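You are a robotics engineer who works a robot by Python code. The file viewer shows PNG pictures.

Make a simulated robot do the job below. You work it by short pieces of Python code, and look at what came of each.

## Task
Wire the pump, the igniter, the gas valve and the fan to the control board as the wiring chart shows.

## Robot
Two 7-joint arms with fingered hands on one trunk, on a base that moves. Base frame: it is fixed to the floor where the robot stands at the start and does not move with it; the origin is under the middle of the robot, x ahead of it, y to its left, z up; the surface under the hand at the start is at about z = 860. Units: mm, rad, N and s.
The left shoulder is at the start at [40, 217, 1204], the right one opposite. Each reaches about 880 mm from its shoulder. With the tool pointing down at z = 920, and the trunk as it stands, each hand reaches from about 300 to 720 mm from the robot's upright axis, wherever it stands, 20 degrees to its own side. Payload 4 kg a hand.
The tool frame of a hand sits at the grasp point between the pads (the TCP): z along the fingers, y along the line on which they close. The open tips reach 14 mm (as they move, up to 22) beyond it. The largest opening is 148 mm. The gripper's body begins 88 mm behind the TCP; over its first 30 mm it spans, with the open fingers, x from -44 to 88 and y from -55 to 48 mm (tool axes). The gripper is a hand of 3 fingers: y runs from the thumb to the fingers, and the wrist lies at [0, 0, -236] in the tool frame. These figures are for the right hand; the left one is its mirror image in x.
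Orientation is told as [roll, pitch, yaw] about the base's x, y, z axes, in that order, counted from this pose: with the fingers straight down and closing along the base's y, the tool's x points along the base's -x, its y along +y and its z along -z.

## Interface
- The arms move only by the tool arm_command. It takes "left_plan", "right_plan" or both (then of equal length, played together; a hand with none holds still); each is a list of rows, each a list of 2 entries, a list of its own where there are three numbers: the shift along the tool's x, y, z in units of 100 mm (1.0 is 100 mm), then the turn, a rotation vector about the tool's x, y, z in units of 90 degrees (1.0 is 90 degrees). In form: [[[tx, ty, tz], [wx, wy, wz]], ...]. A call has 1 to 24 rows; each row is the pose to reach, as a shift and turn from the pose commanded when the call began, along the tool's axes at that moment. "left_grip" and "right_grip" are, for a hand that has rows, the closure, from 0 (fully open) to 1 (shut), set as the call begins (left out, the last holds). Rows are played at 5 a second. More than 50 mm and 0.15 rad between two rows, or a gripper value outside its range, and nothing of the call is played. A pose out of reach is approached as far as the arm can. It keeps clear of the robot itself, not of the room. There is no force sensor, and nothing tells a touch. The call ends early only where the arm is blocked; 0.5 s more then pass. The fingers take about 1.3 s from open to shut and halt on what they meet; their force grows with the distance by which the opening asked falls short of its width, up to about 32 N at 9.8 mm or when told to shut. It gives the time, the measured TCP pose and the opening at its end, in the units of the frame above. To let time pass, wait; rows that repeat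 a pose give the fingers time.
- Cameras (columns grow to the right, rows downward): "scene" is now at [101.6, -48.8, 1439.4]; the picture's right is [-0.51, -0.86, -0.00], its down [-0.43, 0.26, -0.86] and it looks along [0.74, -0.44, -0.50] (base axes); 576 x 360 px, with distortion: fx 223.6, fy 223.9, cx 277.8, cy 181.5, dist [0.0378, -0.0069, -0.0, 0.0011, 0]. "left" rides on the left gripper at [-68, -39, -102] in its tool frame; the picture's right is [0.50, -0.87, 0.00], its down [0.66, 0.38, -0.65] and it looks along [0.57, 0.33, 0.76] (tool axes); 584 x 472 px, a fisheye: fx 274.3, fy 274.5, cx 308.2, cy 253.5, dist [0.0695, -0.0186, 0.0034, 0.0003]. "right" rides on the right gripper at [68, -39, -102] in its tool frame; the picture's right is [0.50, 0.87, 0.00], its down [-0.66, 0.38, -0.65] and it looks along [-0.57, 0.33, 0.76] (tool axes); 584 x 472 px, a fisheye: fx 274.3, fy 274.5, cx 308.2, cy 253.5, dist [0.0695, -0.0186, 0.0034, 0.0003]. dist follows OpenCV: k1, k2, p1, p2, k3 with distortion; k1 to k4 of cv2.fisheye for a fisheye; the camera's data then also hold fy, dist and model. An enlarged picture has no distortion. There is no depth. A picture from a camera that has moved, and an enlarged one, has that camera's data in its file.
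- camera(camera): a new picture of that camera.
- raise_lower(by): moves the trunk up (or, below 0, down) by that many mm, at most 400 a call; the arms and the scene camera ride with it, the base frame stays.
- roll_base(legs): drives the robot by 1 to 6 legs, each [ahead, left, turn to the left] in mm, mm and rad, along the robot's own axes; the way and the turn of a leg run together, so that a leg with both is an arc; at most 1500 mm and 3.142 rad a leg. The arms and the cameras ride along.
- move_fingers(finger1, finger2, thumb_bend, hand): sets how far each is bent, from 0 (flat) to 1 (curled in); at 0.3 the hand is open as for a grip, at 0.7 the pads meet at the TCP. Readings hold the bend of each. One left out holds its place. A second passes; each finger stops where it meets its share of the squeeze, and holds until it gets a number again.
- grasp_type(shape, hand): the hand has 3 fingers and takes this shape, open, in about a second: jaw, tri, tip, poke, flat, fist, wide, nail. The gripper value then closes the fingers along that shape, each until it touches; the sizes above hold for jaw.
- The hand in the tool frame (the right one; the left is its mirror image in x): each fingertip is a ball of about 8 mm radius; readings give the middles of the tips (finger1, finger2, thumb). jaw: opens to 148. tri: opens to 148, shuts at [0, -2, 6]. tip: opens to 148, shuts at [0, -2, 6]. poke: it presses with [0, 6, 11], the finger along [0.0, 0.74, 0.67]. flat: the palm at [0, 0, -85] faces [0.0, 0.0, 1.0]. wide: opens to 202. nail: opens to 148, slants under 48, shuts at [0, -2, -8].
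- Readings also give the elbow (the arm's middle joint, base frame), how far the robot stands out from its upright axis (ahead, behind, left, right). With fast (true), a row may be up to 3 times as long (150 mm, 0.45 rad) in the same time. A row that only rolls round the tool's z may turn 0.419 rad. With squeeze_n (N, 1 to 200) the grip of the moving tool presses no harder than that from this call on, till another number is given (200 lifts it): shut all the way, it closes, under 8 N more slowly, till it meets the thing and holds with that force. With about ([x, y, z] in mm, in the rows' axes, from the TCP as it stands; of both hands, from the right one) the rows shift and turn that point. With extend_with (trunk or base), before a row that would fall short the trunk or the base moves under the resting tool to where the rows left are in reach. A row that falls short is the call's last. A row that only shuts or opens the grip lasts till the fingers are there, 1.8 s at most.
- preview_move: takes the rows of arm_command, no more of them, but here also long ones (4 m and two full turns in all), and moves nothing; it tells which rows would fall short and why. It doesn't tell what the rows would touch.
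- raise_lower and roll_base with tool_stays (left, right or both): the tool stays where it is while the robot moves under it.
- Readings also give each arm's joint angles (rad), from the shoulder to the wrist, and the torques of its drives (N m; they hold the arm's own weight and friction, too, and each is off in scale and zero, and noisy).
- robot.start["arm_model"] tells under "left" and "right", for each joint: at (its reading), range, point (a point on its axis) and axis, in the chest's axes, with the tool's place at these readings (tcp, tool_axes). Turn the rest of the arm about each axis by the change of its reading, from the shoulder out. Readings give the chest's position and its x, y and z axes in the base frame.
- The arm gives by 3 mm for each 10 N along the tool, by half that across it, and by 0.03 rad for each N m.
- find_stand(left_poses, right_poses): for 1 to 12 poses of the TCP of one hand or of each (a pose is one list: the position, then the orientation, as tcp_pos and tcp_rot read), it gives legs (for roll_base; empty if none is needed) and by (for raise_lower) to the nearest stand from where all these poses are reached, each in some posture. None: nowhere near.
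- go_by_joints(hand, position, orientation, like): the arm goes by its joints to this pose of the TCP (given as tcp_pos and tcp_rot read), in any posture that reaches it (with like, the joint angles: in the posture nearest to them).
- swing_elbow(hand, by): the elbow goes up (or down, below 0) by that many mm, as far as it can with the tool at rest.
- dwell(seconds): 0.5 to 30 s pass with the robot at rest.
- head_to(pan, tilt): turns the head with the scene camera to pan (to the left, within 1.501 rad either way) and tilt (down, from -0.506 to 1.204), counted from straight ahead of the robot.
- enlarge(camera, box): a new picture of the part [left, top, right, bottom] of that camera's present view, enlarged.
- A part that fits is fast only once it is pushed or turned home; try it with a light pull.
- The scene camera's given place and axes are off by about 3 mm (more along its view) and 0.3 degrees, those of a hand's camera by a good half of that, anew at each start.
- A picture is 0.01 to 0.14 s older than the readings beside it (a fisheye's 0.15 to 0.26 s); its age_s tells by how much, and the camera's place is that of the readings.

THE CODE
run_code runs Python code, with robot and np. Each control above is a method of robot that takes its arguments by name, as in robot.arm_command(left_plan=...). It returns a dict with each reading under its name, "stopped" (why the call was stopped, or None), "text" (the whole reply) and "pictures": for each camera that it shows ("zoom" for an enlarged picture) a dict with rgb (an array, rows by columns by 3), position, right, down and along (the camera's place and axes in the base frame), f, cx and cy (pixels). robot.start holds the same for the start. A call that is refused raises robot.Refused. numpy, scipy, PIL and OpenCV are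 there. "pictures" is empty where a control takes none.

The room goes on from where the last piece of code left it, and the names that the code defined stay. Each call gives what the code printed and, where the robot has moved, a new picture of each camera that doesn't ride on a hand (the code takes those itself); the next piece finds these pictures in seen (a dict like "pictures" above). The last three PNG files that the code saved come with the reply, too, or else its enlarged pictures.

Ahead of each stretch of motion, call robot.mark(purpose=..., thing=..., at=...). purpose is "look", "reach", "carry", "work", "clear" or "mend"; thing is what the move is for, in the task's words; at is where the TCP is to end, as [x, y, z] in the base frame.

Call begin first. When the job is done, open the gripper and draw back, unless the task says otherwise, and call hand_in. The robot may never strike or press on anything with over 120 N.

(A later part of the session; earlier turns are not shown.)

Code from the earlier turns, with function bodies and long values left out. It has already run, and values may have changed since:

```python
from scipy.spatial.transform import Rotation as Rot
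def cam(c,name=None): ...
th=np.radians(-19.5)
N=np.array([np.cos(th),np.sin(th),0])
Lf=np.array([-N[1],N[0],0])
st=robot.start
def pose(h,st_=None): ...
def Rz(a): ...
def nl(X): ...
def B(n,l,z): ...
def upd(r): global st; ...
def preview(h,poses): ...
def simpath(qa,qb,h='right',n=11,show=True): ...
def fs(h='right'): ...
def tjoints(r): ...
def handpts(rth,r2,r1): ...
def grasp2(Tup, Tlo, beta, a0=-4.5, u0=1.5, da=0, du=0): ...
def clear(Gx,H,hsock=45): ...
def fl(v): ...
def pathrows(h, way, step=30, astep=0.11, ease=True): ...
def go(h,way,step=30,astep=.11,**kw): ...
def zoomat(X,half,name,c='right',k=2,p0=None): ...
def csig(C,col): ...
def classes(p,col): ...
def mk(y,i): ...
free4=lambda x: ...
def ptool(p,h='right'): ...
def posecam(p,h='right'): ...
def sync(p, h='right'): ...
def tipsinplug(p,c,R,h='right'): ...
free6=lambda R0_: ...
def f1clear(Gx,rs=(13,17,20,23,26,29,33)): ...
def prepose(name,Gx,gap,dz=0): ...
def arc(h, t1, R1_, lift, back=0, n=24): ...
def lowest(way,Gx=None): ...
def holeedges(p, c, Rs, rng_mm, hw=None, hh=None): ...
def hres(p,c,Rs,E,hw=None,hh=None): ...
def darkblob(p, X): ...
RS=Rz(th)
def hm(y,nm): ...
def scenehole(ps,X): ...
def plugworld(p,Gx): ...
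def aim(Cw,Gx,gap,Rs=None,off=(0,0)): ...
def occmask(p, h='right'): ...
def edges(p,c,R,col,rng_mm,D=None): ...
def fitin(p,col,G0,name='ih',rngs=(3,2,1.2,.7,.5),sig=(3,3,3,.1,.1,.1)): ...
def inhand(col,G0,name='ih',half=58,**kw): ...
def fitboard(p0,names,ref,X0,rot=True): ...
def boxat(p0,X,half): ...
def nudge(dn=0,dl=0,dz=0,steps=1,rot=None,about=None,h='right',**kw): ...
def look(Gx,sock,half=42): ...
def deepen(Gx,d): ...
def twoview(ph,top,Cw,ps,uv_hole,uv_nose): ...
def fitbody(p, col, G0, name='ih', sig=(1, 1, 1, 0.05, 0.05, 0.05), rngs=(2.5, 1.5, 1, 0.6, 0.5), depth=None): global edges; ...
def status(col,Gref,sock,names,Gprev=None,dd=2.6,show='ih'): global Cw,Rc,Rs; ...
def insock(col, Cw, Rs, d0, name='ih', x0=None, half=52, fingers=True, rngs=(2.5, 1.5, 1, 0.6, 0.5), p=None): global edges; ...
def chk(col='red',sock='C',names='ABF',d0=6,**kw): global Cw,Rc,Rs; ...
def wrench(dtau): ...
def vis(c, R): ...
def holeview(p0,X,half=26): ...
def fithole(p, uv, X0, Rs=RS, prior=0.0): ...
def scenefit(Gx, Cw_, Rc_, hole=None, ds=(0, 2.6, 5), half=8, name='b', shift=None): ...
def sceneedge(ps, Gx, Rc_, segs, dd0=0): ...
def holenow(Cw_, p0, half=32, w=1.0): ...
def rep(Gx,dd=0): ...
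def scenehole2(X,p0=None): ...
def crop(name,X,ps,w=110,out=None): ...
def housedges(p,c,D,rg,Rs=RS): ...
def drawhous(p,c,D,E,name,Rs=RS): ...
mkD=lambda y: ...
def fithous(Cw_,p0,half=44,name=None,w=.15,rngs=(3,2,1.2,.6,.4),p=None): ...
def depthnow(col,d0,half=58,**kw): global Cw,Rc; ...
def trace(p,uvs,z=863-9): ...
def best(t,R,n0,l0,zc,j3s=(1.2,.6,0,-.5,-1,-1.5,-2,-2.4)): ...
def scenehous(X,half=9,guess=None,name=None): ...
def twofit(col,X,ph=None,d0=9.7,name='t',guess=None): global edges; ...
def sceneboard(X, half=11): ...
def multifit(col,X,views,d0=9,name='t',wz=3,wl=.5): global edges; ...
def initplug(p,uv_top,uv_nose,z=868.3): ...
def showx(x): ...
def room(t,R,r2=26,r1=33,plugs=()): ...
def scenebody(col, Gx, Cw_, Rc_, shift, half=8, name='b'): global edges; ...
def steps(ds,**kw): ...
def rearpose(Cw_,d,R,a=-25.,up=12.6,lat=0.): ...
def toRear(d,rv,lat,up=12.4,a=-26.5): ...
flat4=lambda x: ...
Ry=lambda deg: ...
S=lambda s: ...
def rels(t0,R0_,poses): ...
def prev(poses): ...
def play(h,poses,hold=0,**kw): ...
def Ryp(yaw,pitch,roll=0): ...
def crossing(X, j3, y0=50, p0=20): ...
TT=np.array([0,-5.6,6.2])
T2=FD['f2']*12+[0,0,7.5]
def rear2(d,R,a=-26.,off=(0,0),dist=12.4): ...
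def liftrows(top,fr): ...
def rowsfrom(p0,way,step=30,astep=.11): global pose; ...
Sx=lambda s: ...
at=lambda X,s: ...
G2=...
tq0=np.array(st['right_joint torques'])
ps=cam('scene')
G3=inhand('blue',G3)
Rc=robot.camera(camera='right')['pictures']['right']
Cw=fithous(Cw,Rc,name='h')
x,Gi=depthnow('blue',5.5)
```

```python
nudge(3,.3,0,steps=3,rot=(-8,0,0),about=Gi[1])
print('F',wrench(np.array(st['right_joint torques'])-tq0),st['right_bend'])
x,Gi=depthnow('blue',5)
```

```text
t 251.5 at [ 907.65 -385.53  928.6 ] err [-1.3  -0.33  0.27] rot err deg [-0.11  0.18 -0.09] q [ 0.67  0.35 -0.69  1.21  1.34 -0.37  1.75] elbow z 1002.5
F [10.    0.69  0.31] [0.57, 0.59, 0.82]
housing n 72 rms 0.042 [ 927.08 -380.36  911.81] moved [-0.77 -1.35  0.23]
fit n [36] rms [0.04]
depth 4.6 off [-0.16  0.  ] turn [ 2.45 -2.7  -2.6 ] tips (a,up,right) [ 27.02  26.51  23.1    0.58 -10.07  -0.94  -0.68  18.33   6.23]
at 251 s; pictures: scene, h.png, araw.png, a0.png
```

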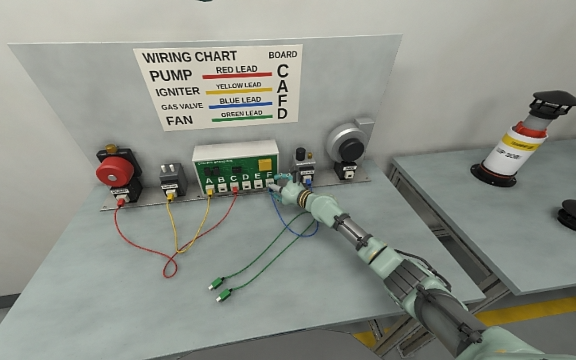

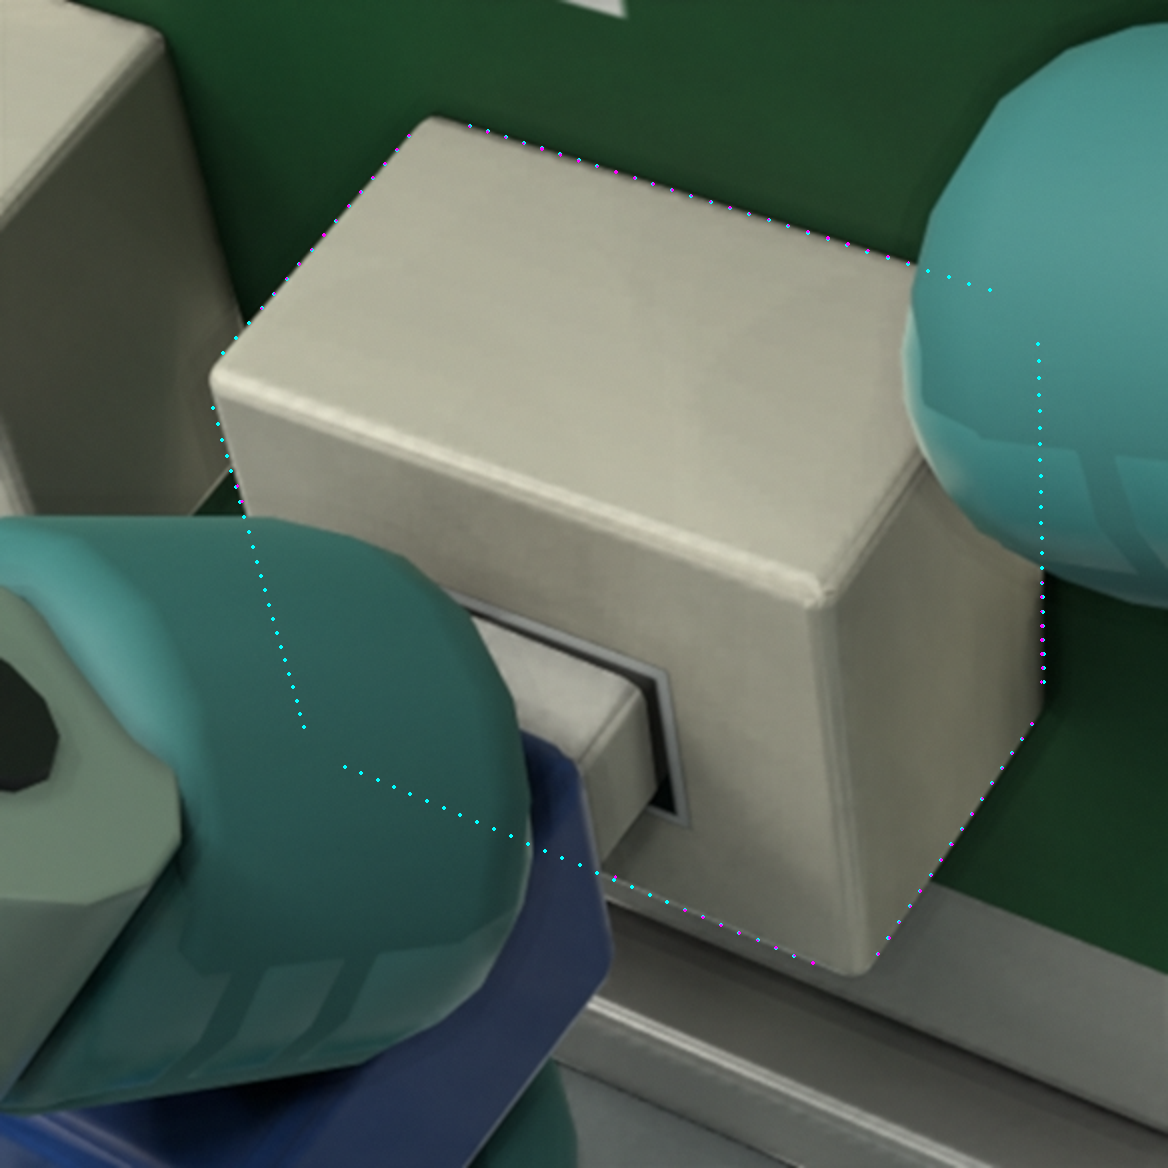

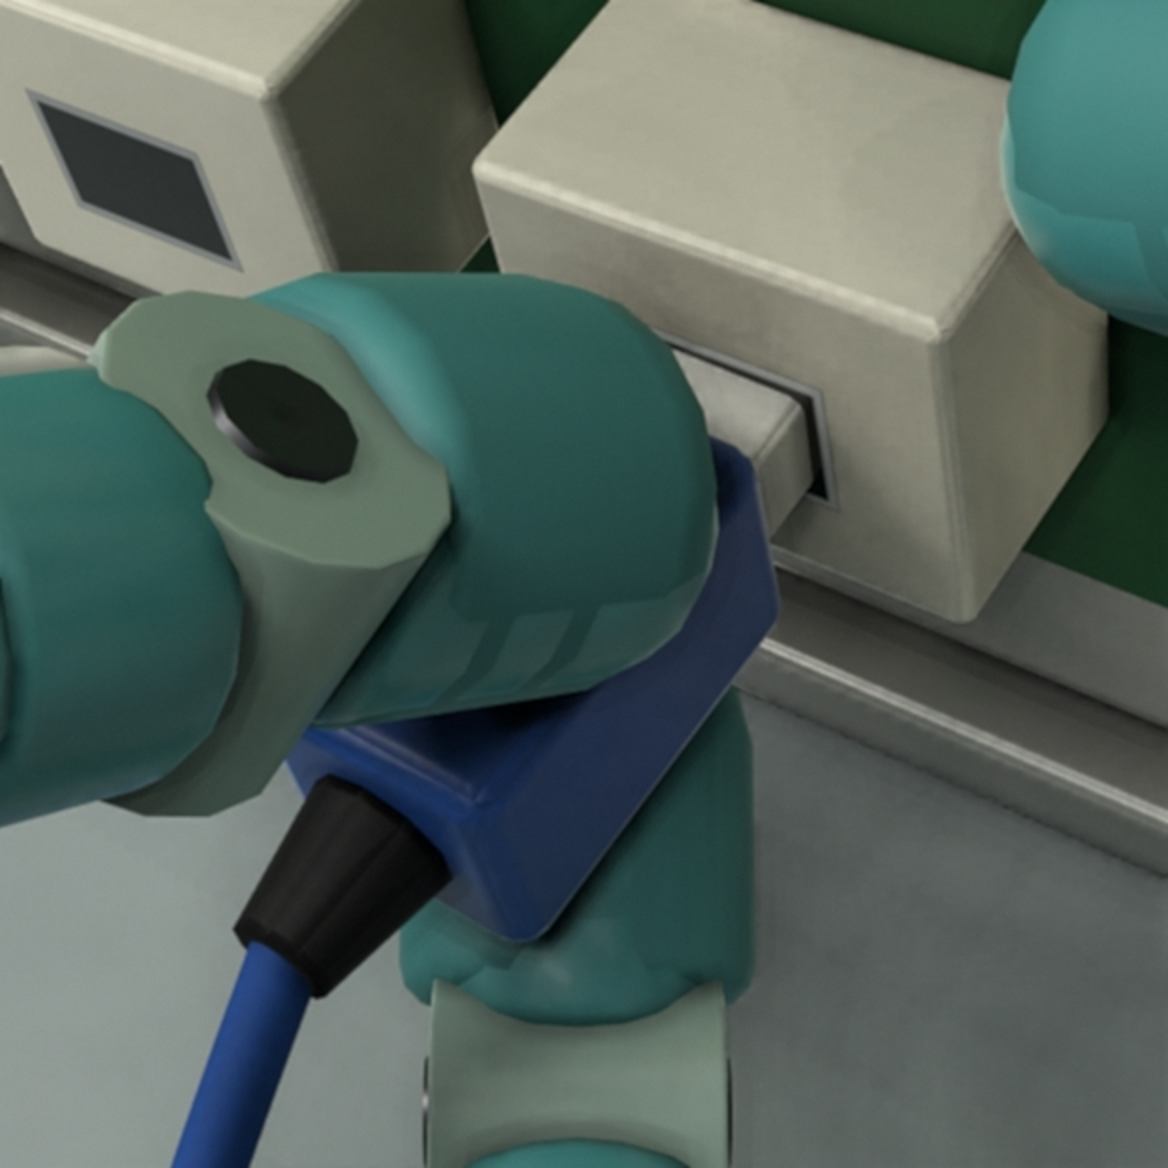

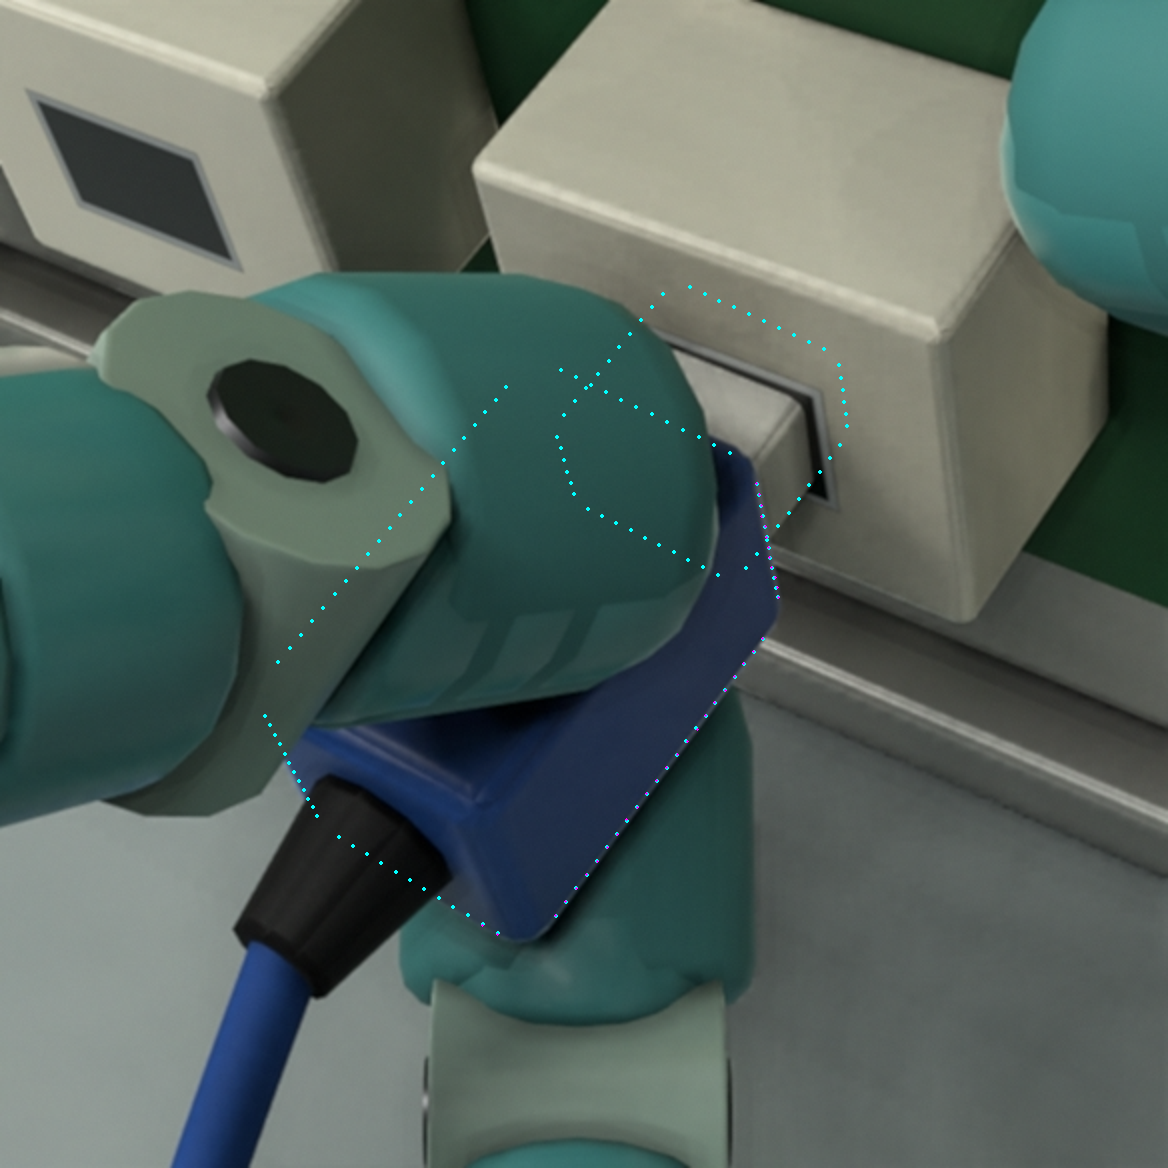

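```python
print('thumb at rest in plug',(TT-Gi[1])@Gi[0])
upd(robot.move_fingers(finger1=0.595,finger2=0.565,thumb_bend=0.705,hand='right'));print(st['right_bend'],st['right_fingertips'])
x,Gi=depthnow('blue',4.5)
sync(Rc);t,R=pose('right')
for rv in[(0,0,0),(0,5,0),(0,10,0),(-3,10,0),(0,13,0)]:
    R2=Rot.from_rotvec(Rz(th)@np.radians(rv)).as_matrix()@R;t1=rear2(x[0],R2);print(rv,nl(R2@(TT-T2)),nl(t1-t));room(t1+N*12,R2,r2=12)
```

```text
thumb at rest in plug [ 3.97 18.96 -2.65]
[0.59, 0.56, 0.7] [[24.9, 13.5, 6.1], [-30.2, 17.1, 5.4], [0.2, -9.3, 6.2]]
housing n 65 rms 0.036 [ 926.94 -379.54  912.17] moved [-0.14  0.82  0.36]
fit n [46] rms [0.07]
depth 4.3 off [-0.05  0.07] turn [ 0.15  1.5  -2.45] tips (a,up,right) [ 25.22  25.23  20.63  -2.78 -18.65   2.2    3.78  20.46  -4.81]
(0, 0, 0) [ 0.61  3.17 15.29] [-31.66  -0.91  -6.06]
{'bench': (19.2, 'f2'), 'face': (16.2, 'f1'), 'housings': (4.8, 'f1')}
(0, 5, 0) [ 1.94  3.17 15.18] [-31.82  -0.9   -5.79]
{'bench': (23.6, 'f2'), 'face': (15.6, 'f1'), 'housings': (3.3, 'f1')}
(0, 10, 0) [ 3.25  3.17 14.95] [-31.97  -0.87  -5.51]
{'bench': (28.3, 'f2'), 'face': (15.3, 'f1'), 'housings': (2.3, 'f1')}
(-3, 10, 0) [ 3.24  3.96 14.77] [-31.93  -0.45  -5.11]
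{'bench': (30.0, 'f2'), 'face': (15.1, 'f1'), 'housings': (3.0, 'f1')}
(0, 13, 0) [ 4.03  3.17 14.76] [-32.04  -0.85  -5.33]
{'bench': (31.2, 'f2'), 'face': (15.1, 'f1'), 'housings': (1.9, 'f1')}
at 253 s; pictures: scene, h.png, araw.png, a0.png
```

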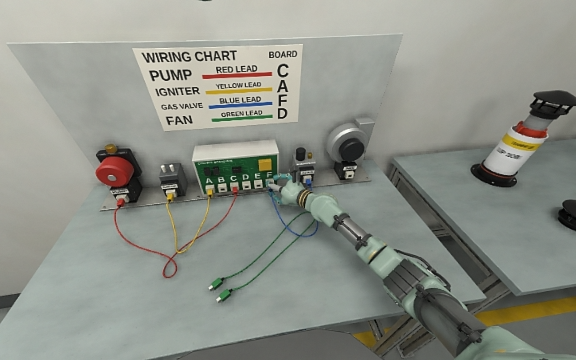

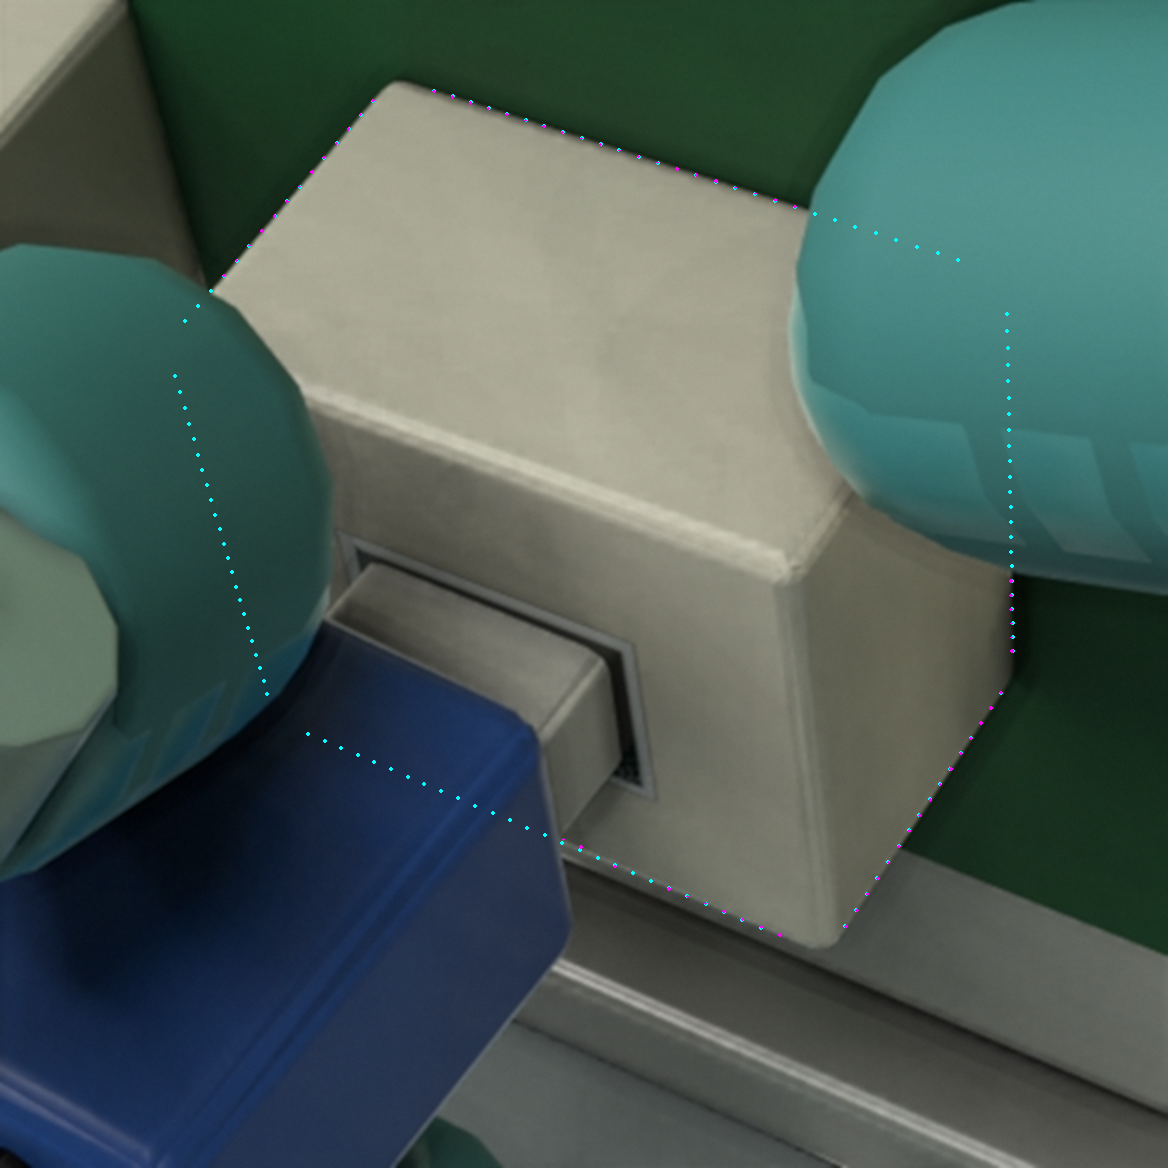

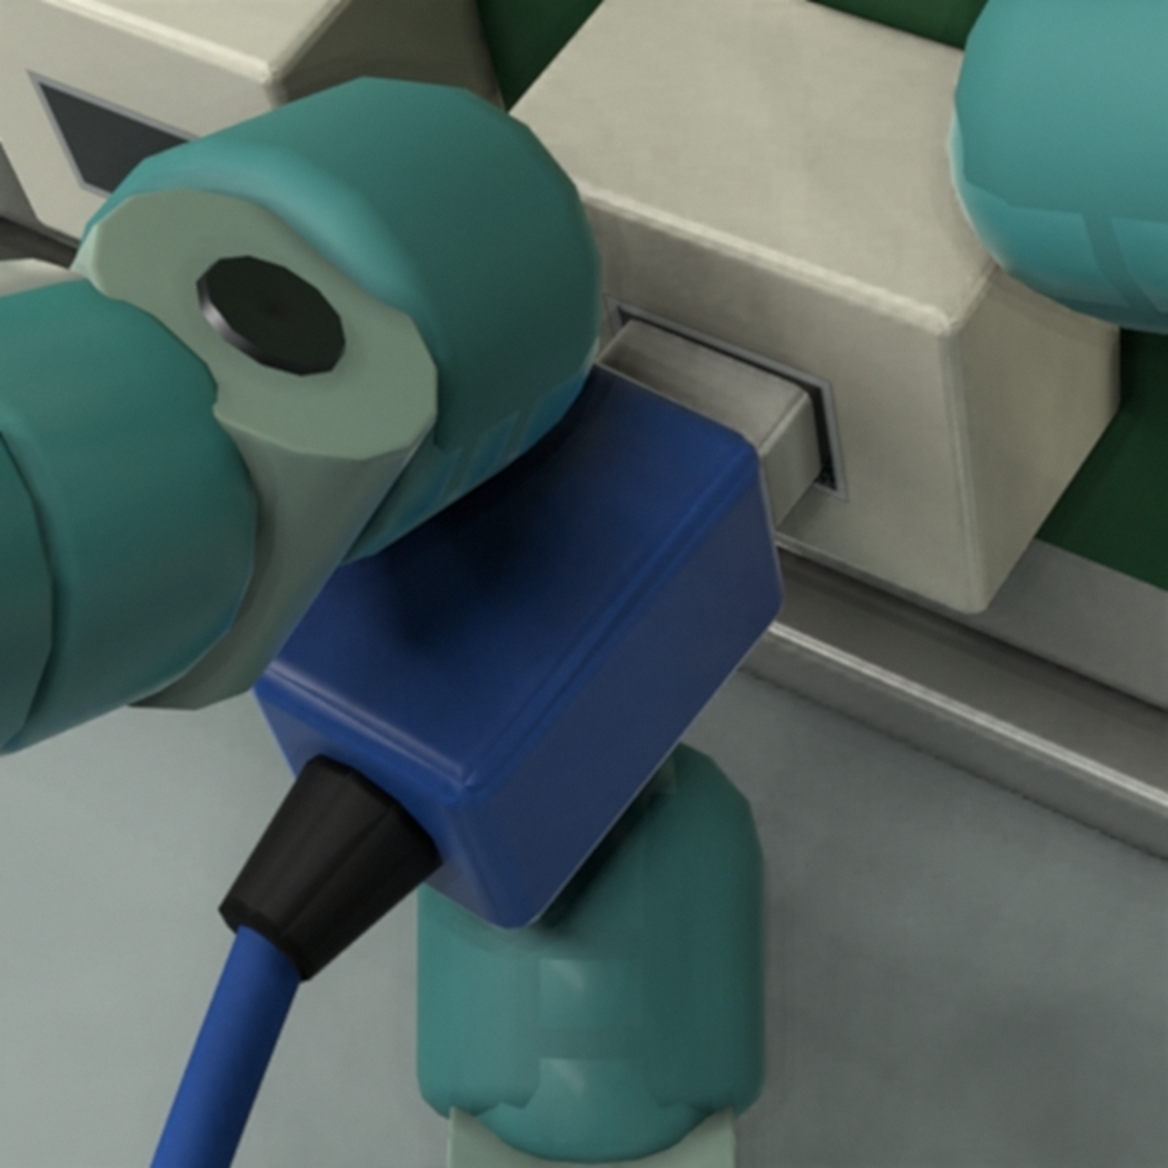

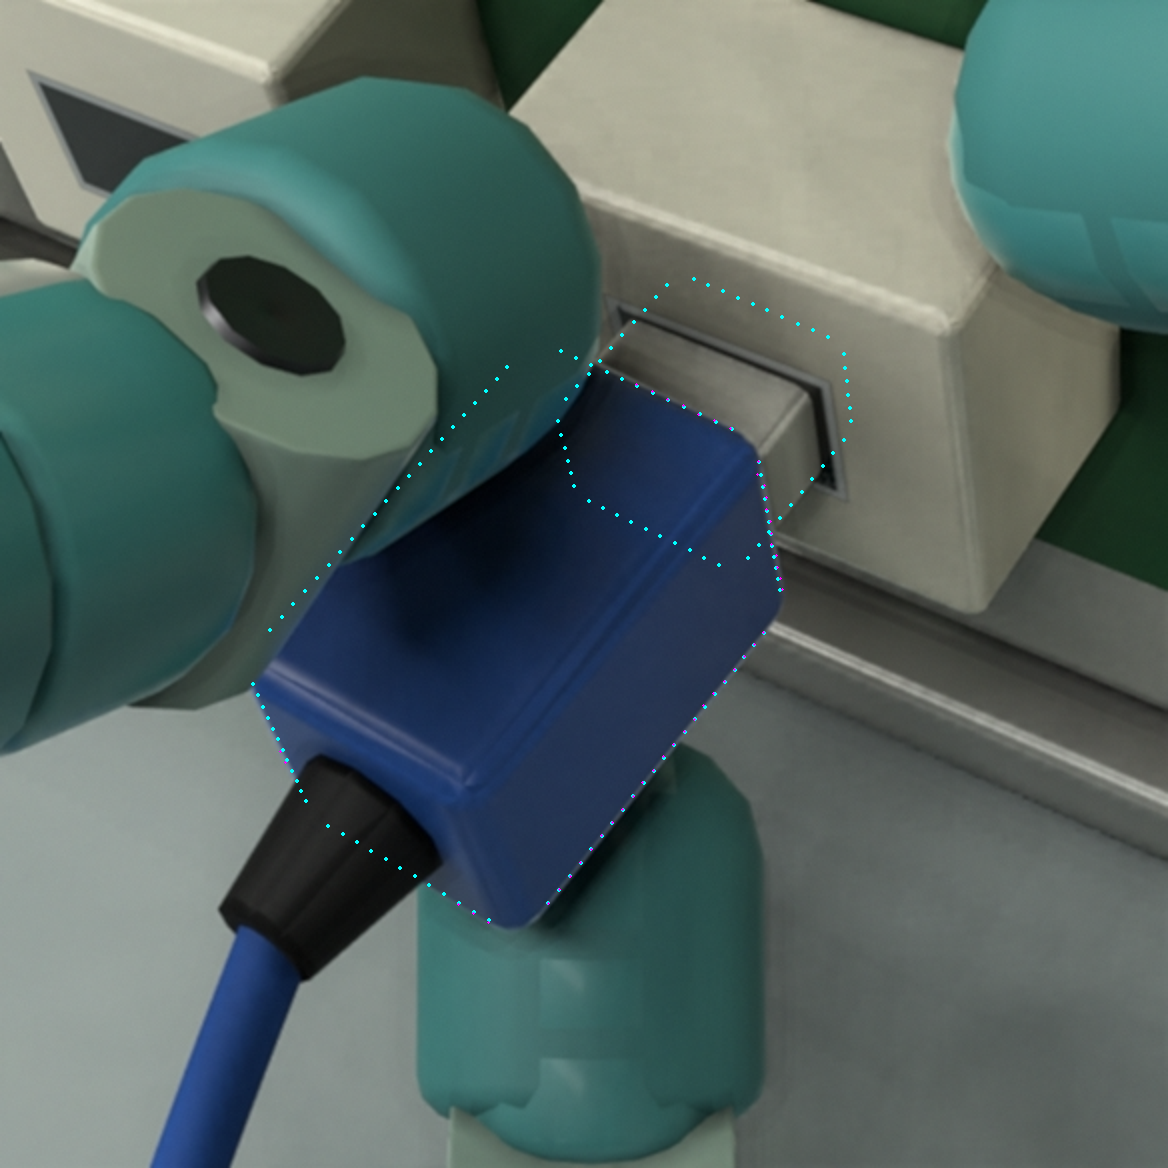

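```python
t1=rear2(x[0],R,a=-25.5,off=(.8,0));d_=nl(t1-t);print(d_)
robot.mark(purpose='reach',thing='rear of the blue plug at F',at=fl(t1))
steps([(d_[0]*.2,0,-.5),(d_[0]*.5,d_[1]*.3,-1.5),(d_[0]*.8,d_[1]*.7,d_[2]*.5),(d_[0]*.96,d_[1],d_[2]*.85),tuple(d_)])
upd(robot.move_fingers(finger2=0.685,thumb_bend=0.712,hand='right'));print(st['right_bend'],st['right_fingertips'])
x,Gi=depthnow('blue',4.5,half=70)
```

```text
[-31.16  -0.11  -6.06]
t 254.1 at [ 880.96 -385.65  921.6 ] err [ 0.93 -1.25 -0.93] rot err deg [ 0.    0.04 -0.01] q [ 0.57  0.36 -0.63  1.35  1.17 -0.41  1.89] elbow z 980.4
[0.59, 0.65, 0.69] [[24.9, 13.5, 6.1], [-13.6, 7.9, 7.1], [-0.4, -6.4, 4.9]]
housing n 72 rms 0.018 [ 927.42 -379.39  912.75] moved [0.47 0.15 0.58]
fit n [51] rms [0.06]
depth 2.8 off [-0.19  0.66] turn [ 0.9   4.4  -1.02] tips (a,up,right) [ -5.77  16.92  21.24 -25.41 -10.35   1.61 -26.48   8.86  -2.08]
at 255 s; pictures: scene, h.png, araw.png, a0.png
```

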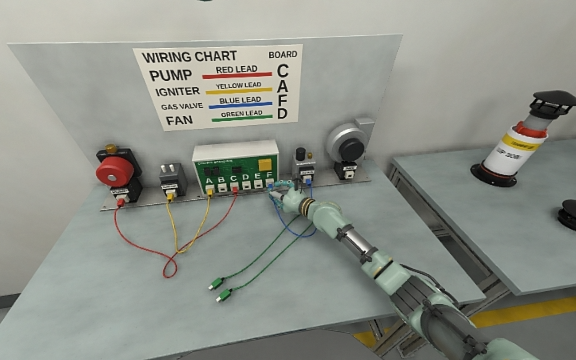

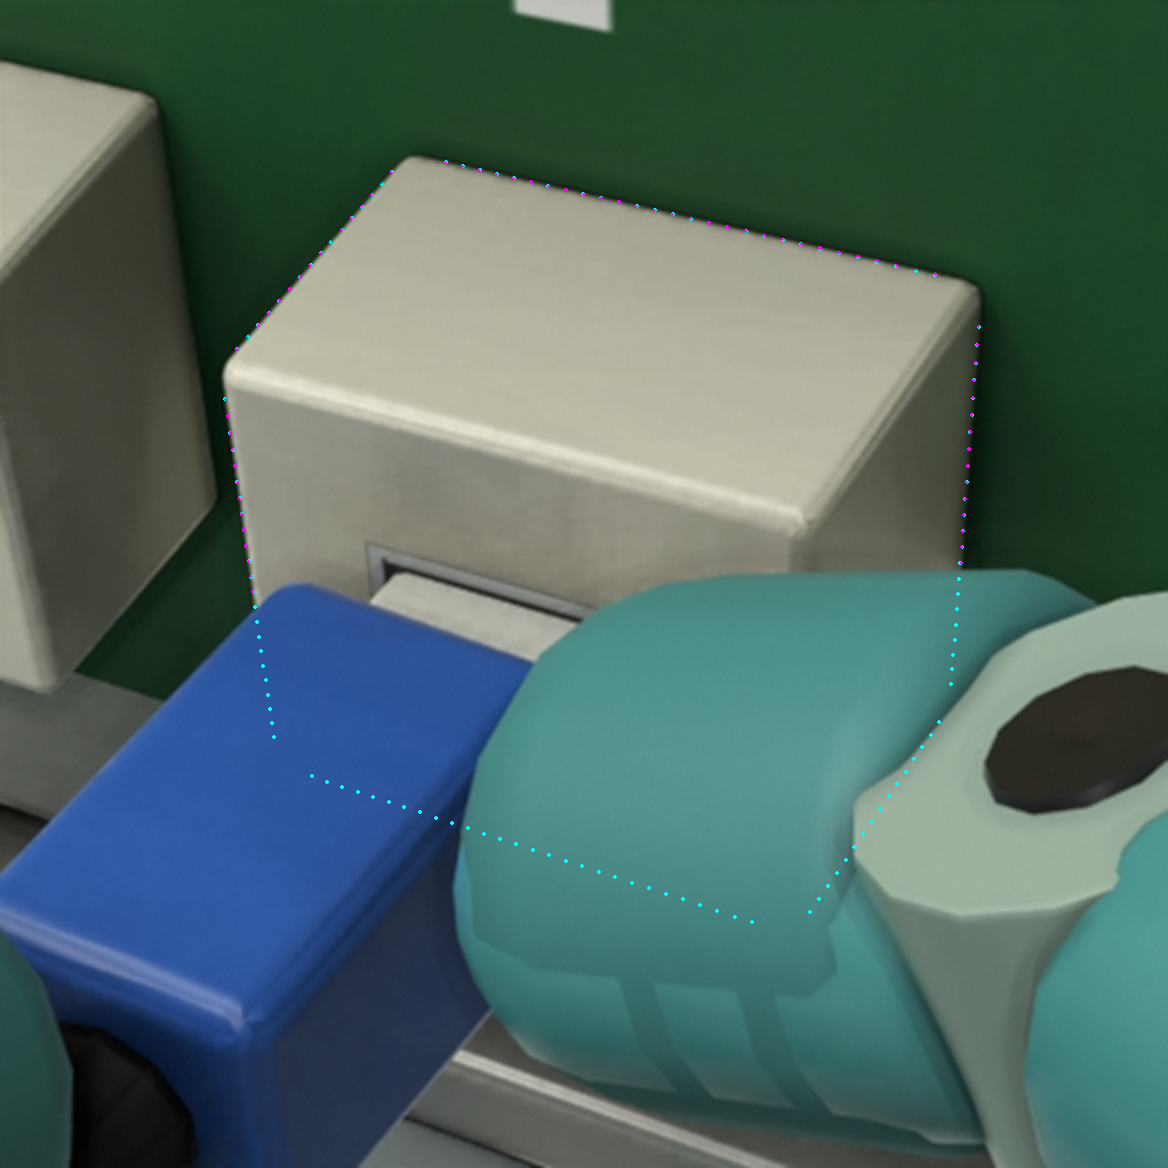

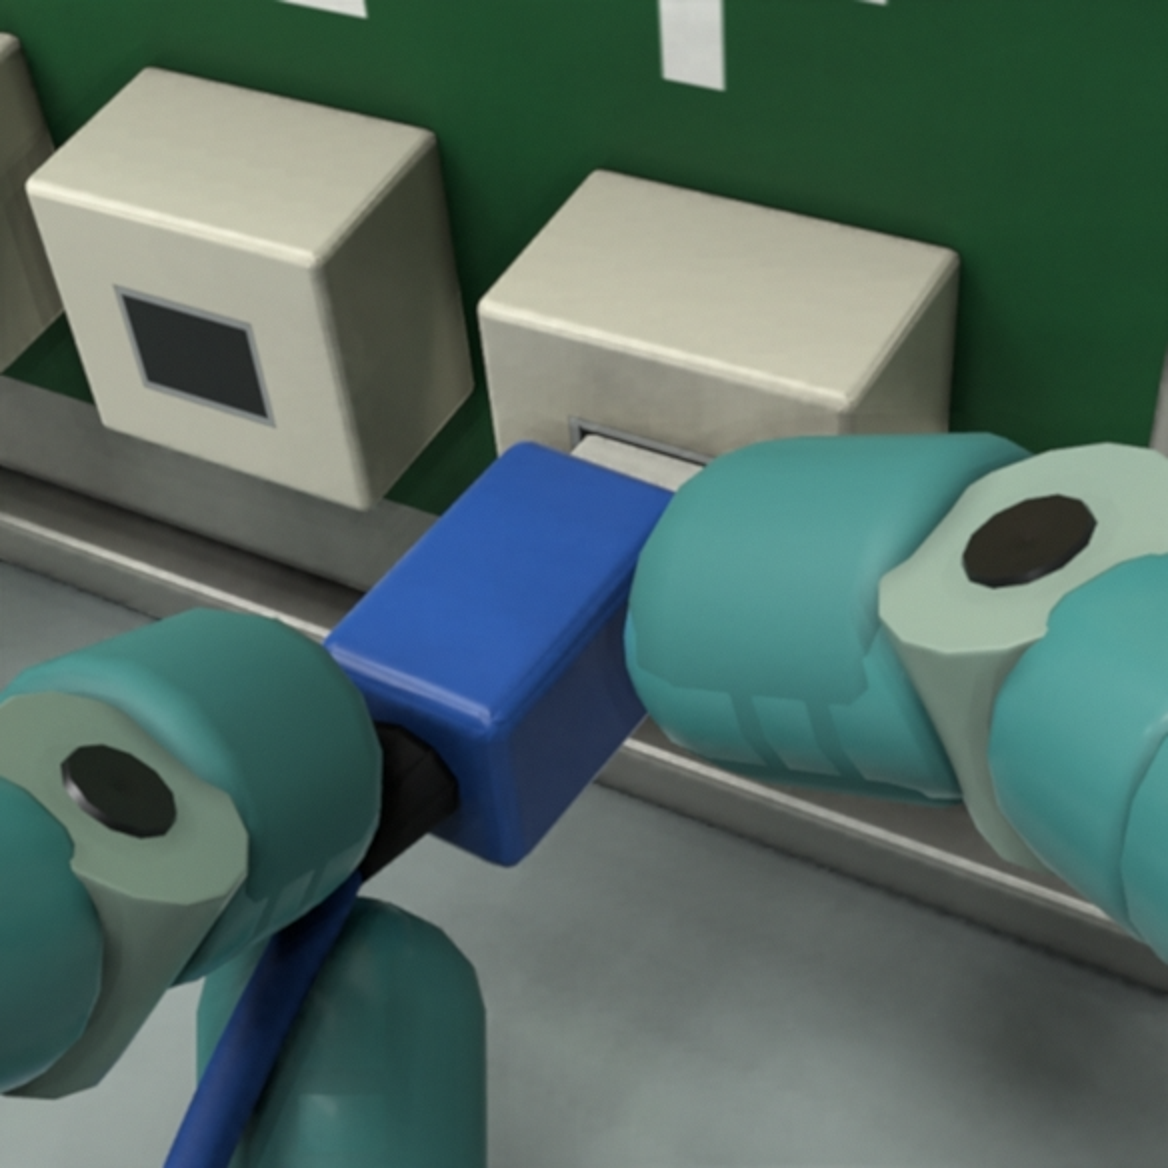

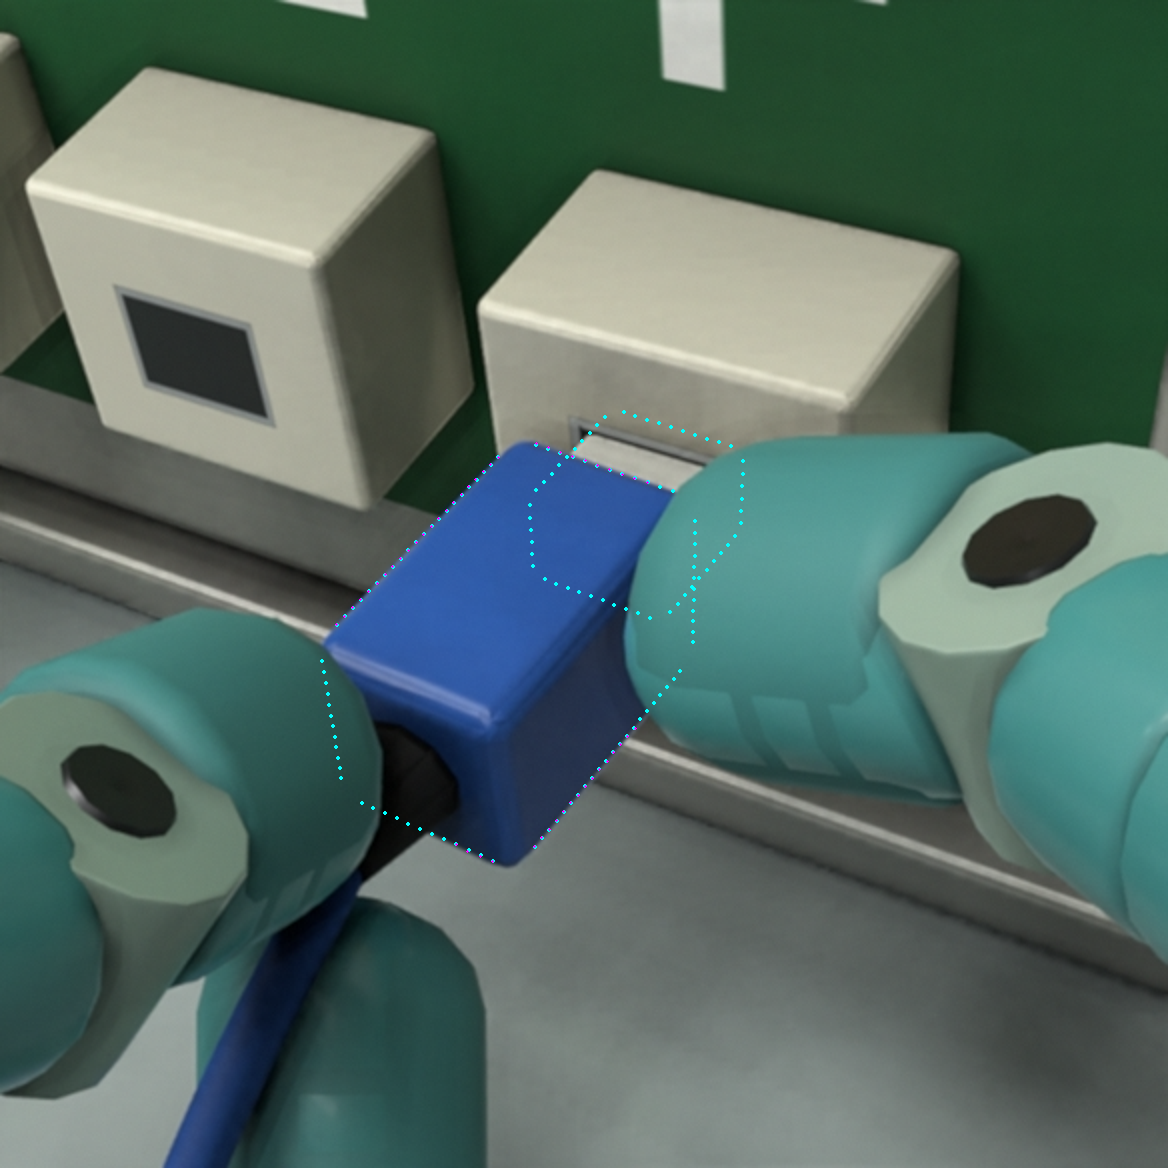

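```python
robot.mark(purpose='work',thing='blue plug home in board socket F',at=fl(pose('right')[0]+B(18,-.6,-2.3)))
steps([(3,-.3,-1),(6,-.5,-1.8),(9,-.6,-2.2),(12,-.6,-2.3),(15,-.6,-2.3),(18,-.6,-2.3)])
print('F',wrench(np.array(st['right_joint torques'])-tq0),st['right_bend'])
x,Gi=depthnow('blue',9,half=62)
```

```text
t 257.0 at [ 889.71 -384.89  922.4 ] err [-8.07  0.41  3.7 ] rot err deg [-0.05 -0.03  0.17] q [ 0.63  0.37 -0.69  1.26  1.3  -0.36  1.78] elbow z 993.9
F [18.36 -2.14 -3.45] [0.59, 0.66, 0.7]
housing n 59 rms 0.016 [ 925.86 -379.34  913.61] moved [-1.55  0.05  0.86]
fit n [50] rms [0.09]
depth 10.0 off [-0.34  0.06] turn [-3.54 -2.67 -0.58] tips (a,up,right) [  0.86  16.34  21.92 -18.08  -6.67   1.95 -18.73  10.36  -0.12]
at 257 s; pictures: scene, h.png, araw.png, a0.png
```

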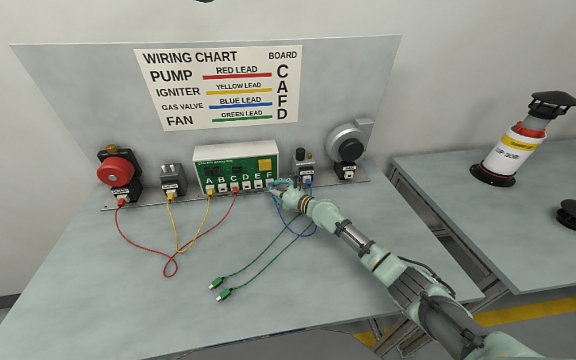

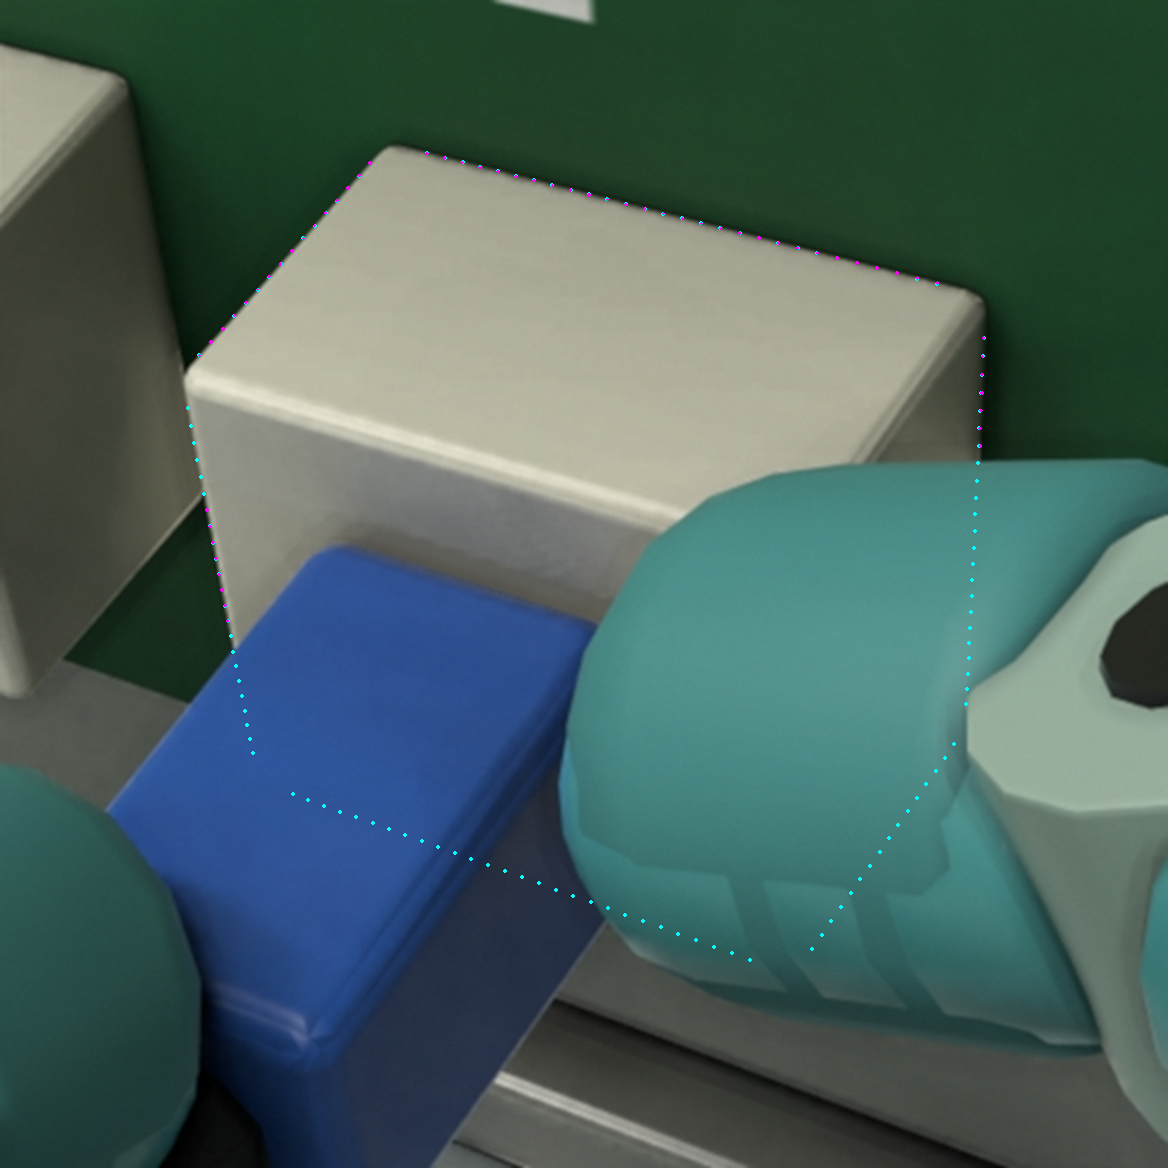

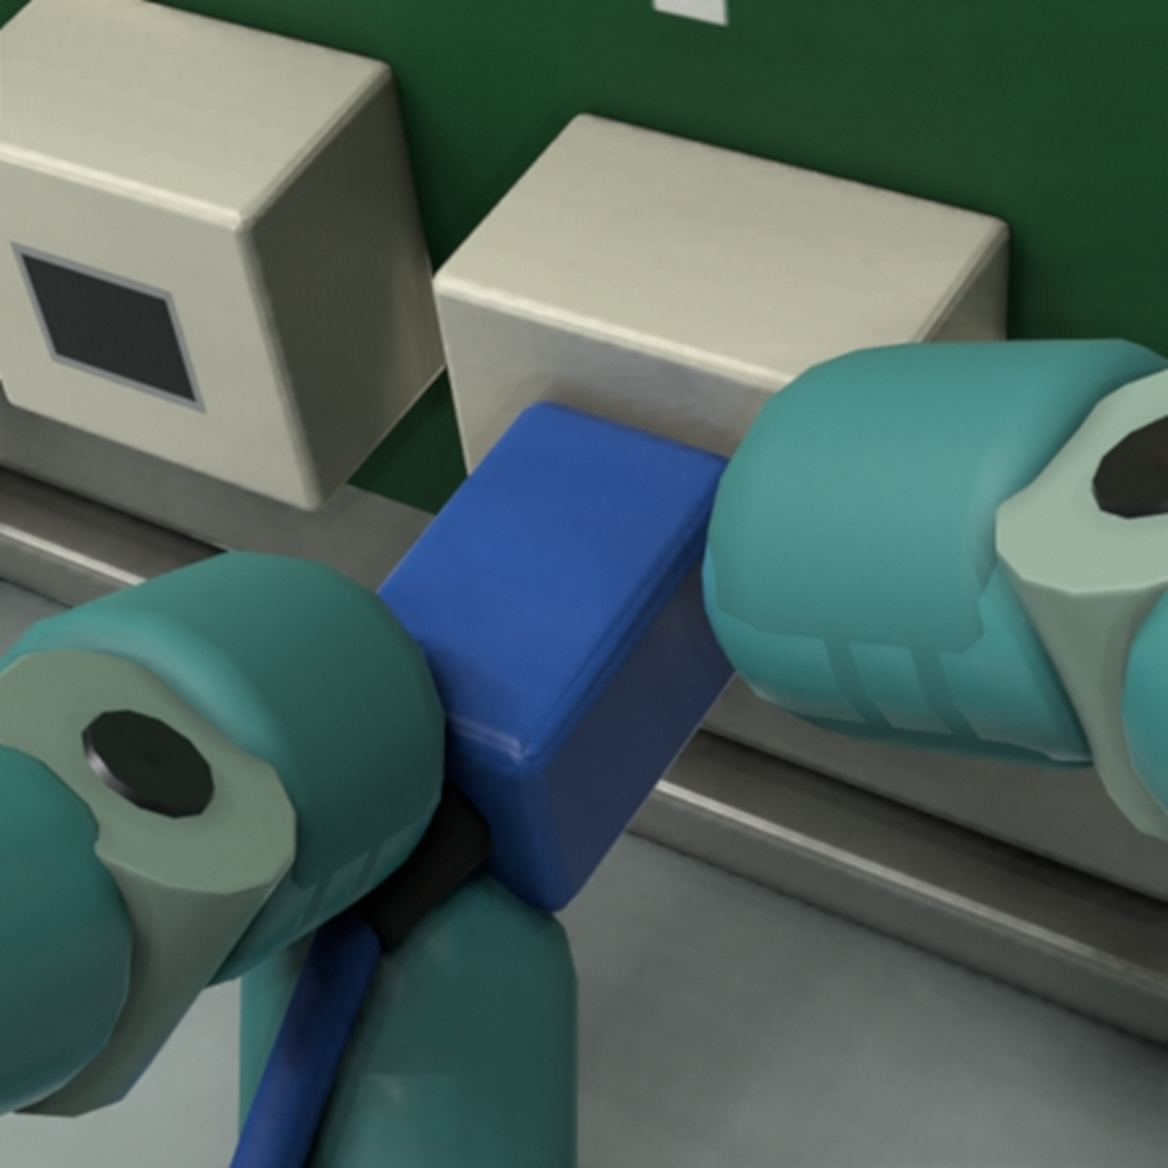

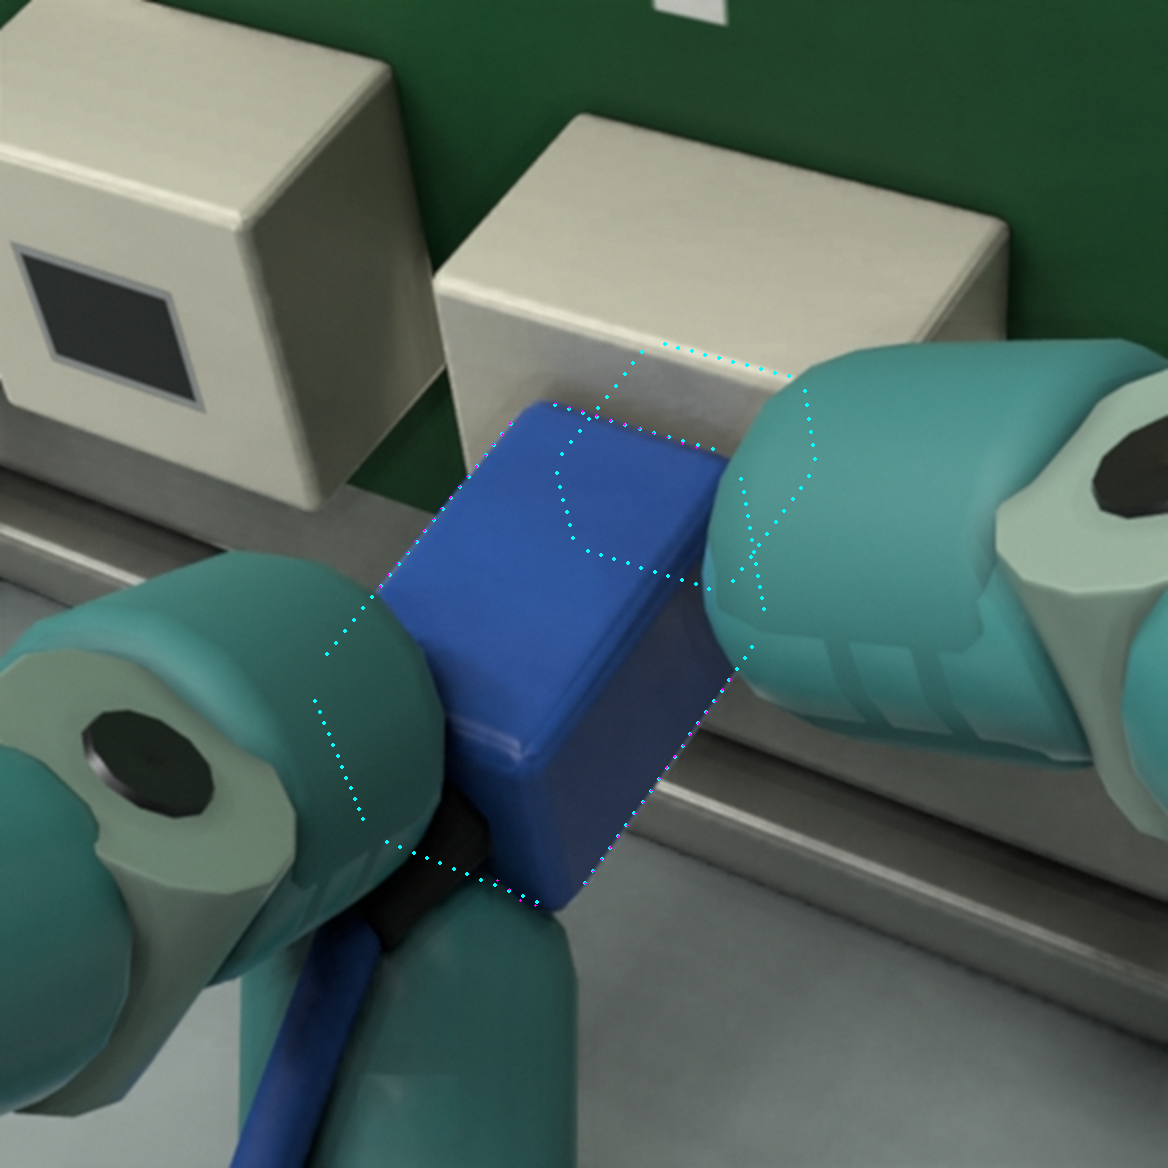

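```python
steps([(-4,.2,.6),(-8,.4,1.2),(-11.5,.5,1.5),(-14.5,.5,1.5)])
print('F',wrench(np.array(st['right_joint torques'])-tq0),st['right_bend'])
x,Gi=depthnow('blue',9.8,half=62)
CF=Cw.copy()
XE=fithous(CF+Lf*43.8,Rc,half=36,w=.1);XD=fithous(CF+Lf*87.6,Rc,half=30,w=.1)
XC=fithous(CF+Lf*131.4,Rc,half=26,w=.6,name='h')
xC,_=insock('red',XC,RS,9.5,name='c',half=30,fingers=False,rngs=(3.5,2.5,1.5,1,.6,.5))
```

```text
t 258.5 at [ 881.47 -385.58  922.3 ] err [ 6.26 -1.19 -1.6 ] rot err deg [ 0.02 -0.03 -0.42] q [ 0.58  0.36 -0.64  1.33  1.18 -0.4   1.88] elbow z 982.6
F [-2.82 -1.34  1.39] [0.59, 0.66, 0.68]
housing n 69 rms 0.020 [ 927.43 -380.89  910.52] moved [ 1.57 -1.55 -3.09]
fit n [58] rms [0.06]
depth 8.6 off [-0.65  1.21] turn [-1.74  5.36  0.75] tips (a,up,right) [ -9.3   15.87  21.3  -27.43  -9.53   0.88 -32.02   9.49  -2.97]
housing n 105 rms 0.053 [ 926.66 -337.4   910.99] moved [-0.78 -0.32  0.47]
housing n 95 rms 0.083 [ 926.46 -293.38  910.97] moved [-0.97 -0.1   0.45]
housing n 53 rms 0.093 [ 926.16 -249.8   911.07] moved [-1.27 -0.31  0.55]
fit n [82] rms [0.05]
depth 8.6 off [-0.88  0.45] turn [1.1  0.19 5.48] tips (a,up,right) [-22.67  22.24 147.99 -41.33  -2.45 127.17 -43.8   16.69 122.13]
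at 258 s; pictures: scene, h.png, craw.png, c0.png
```

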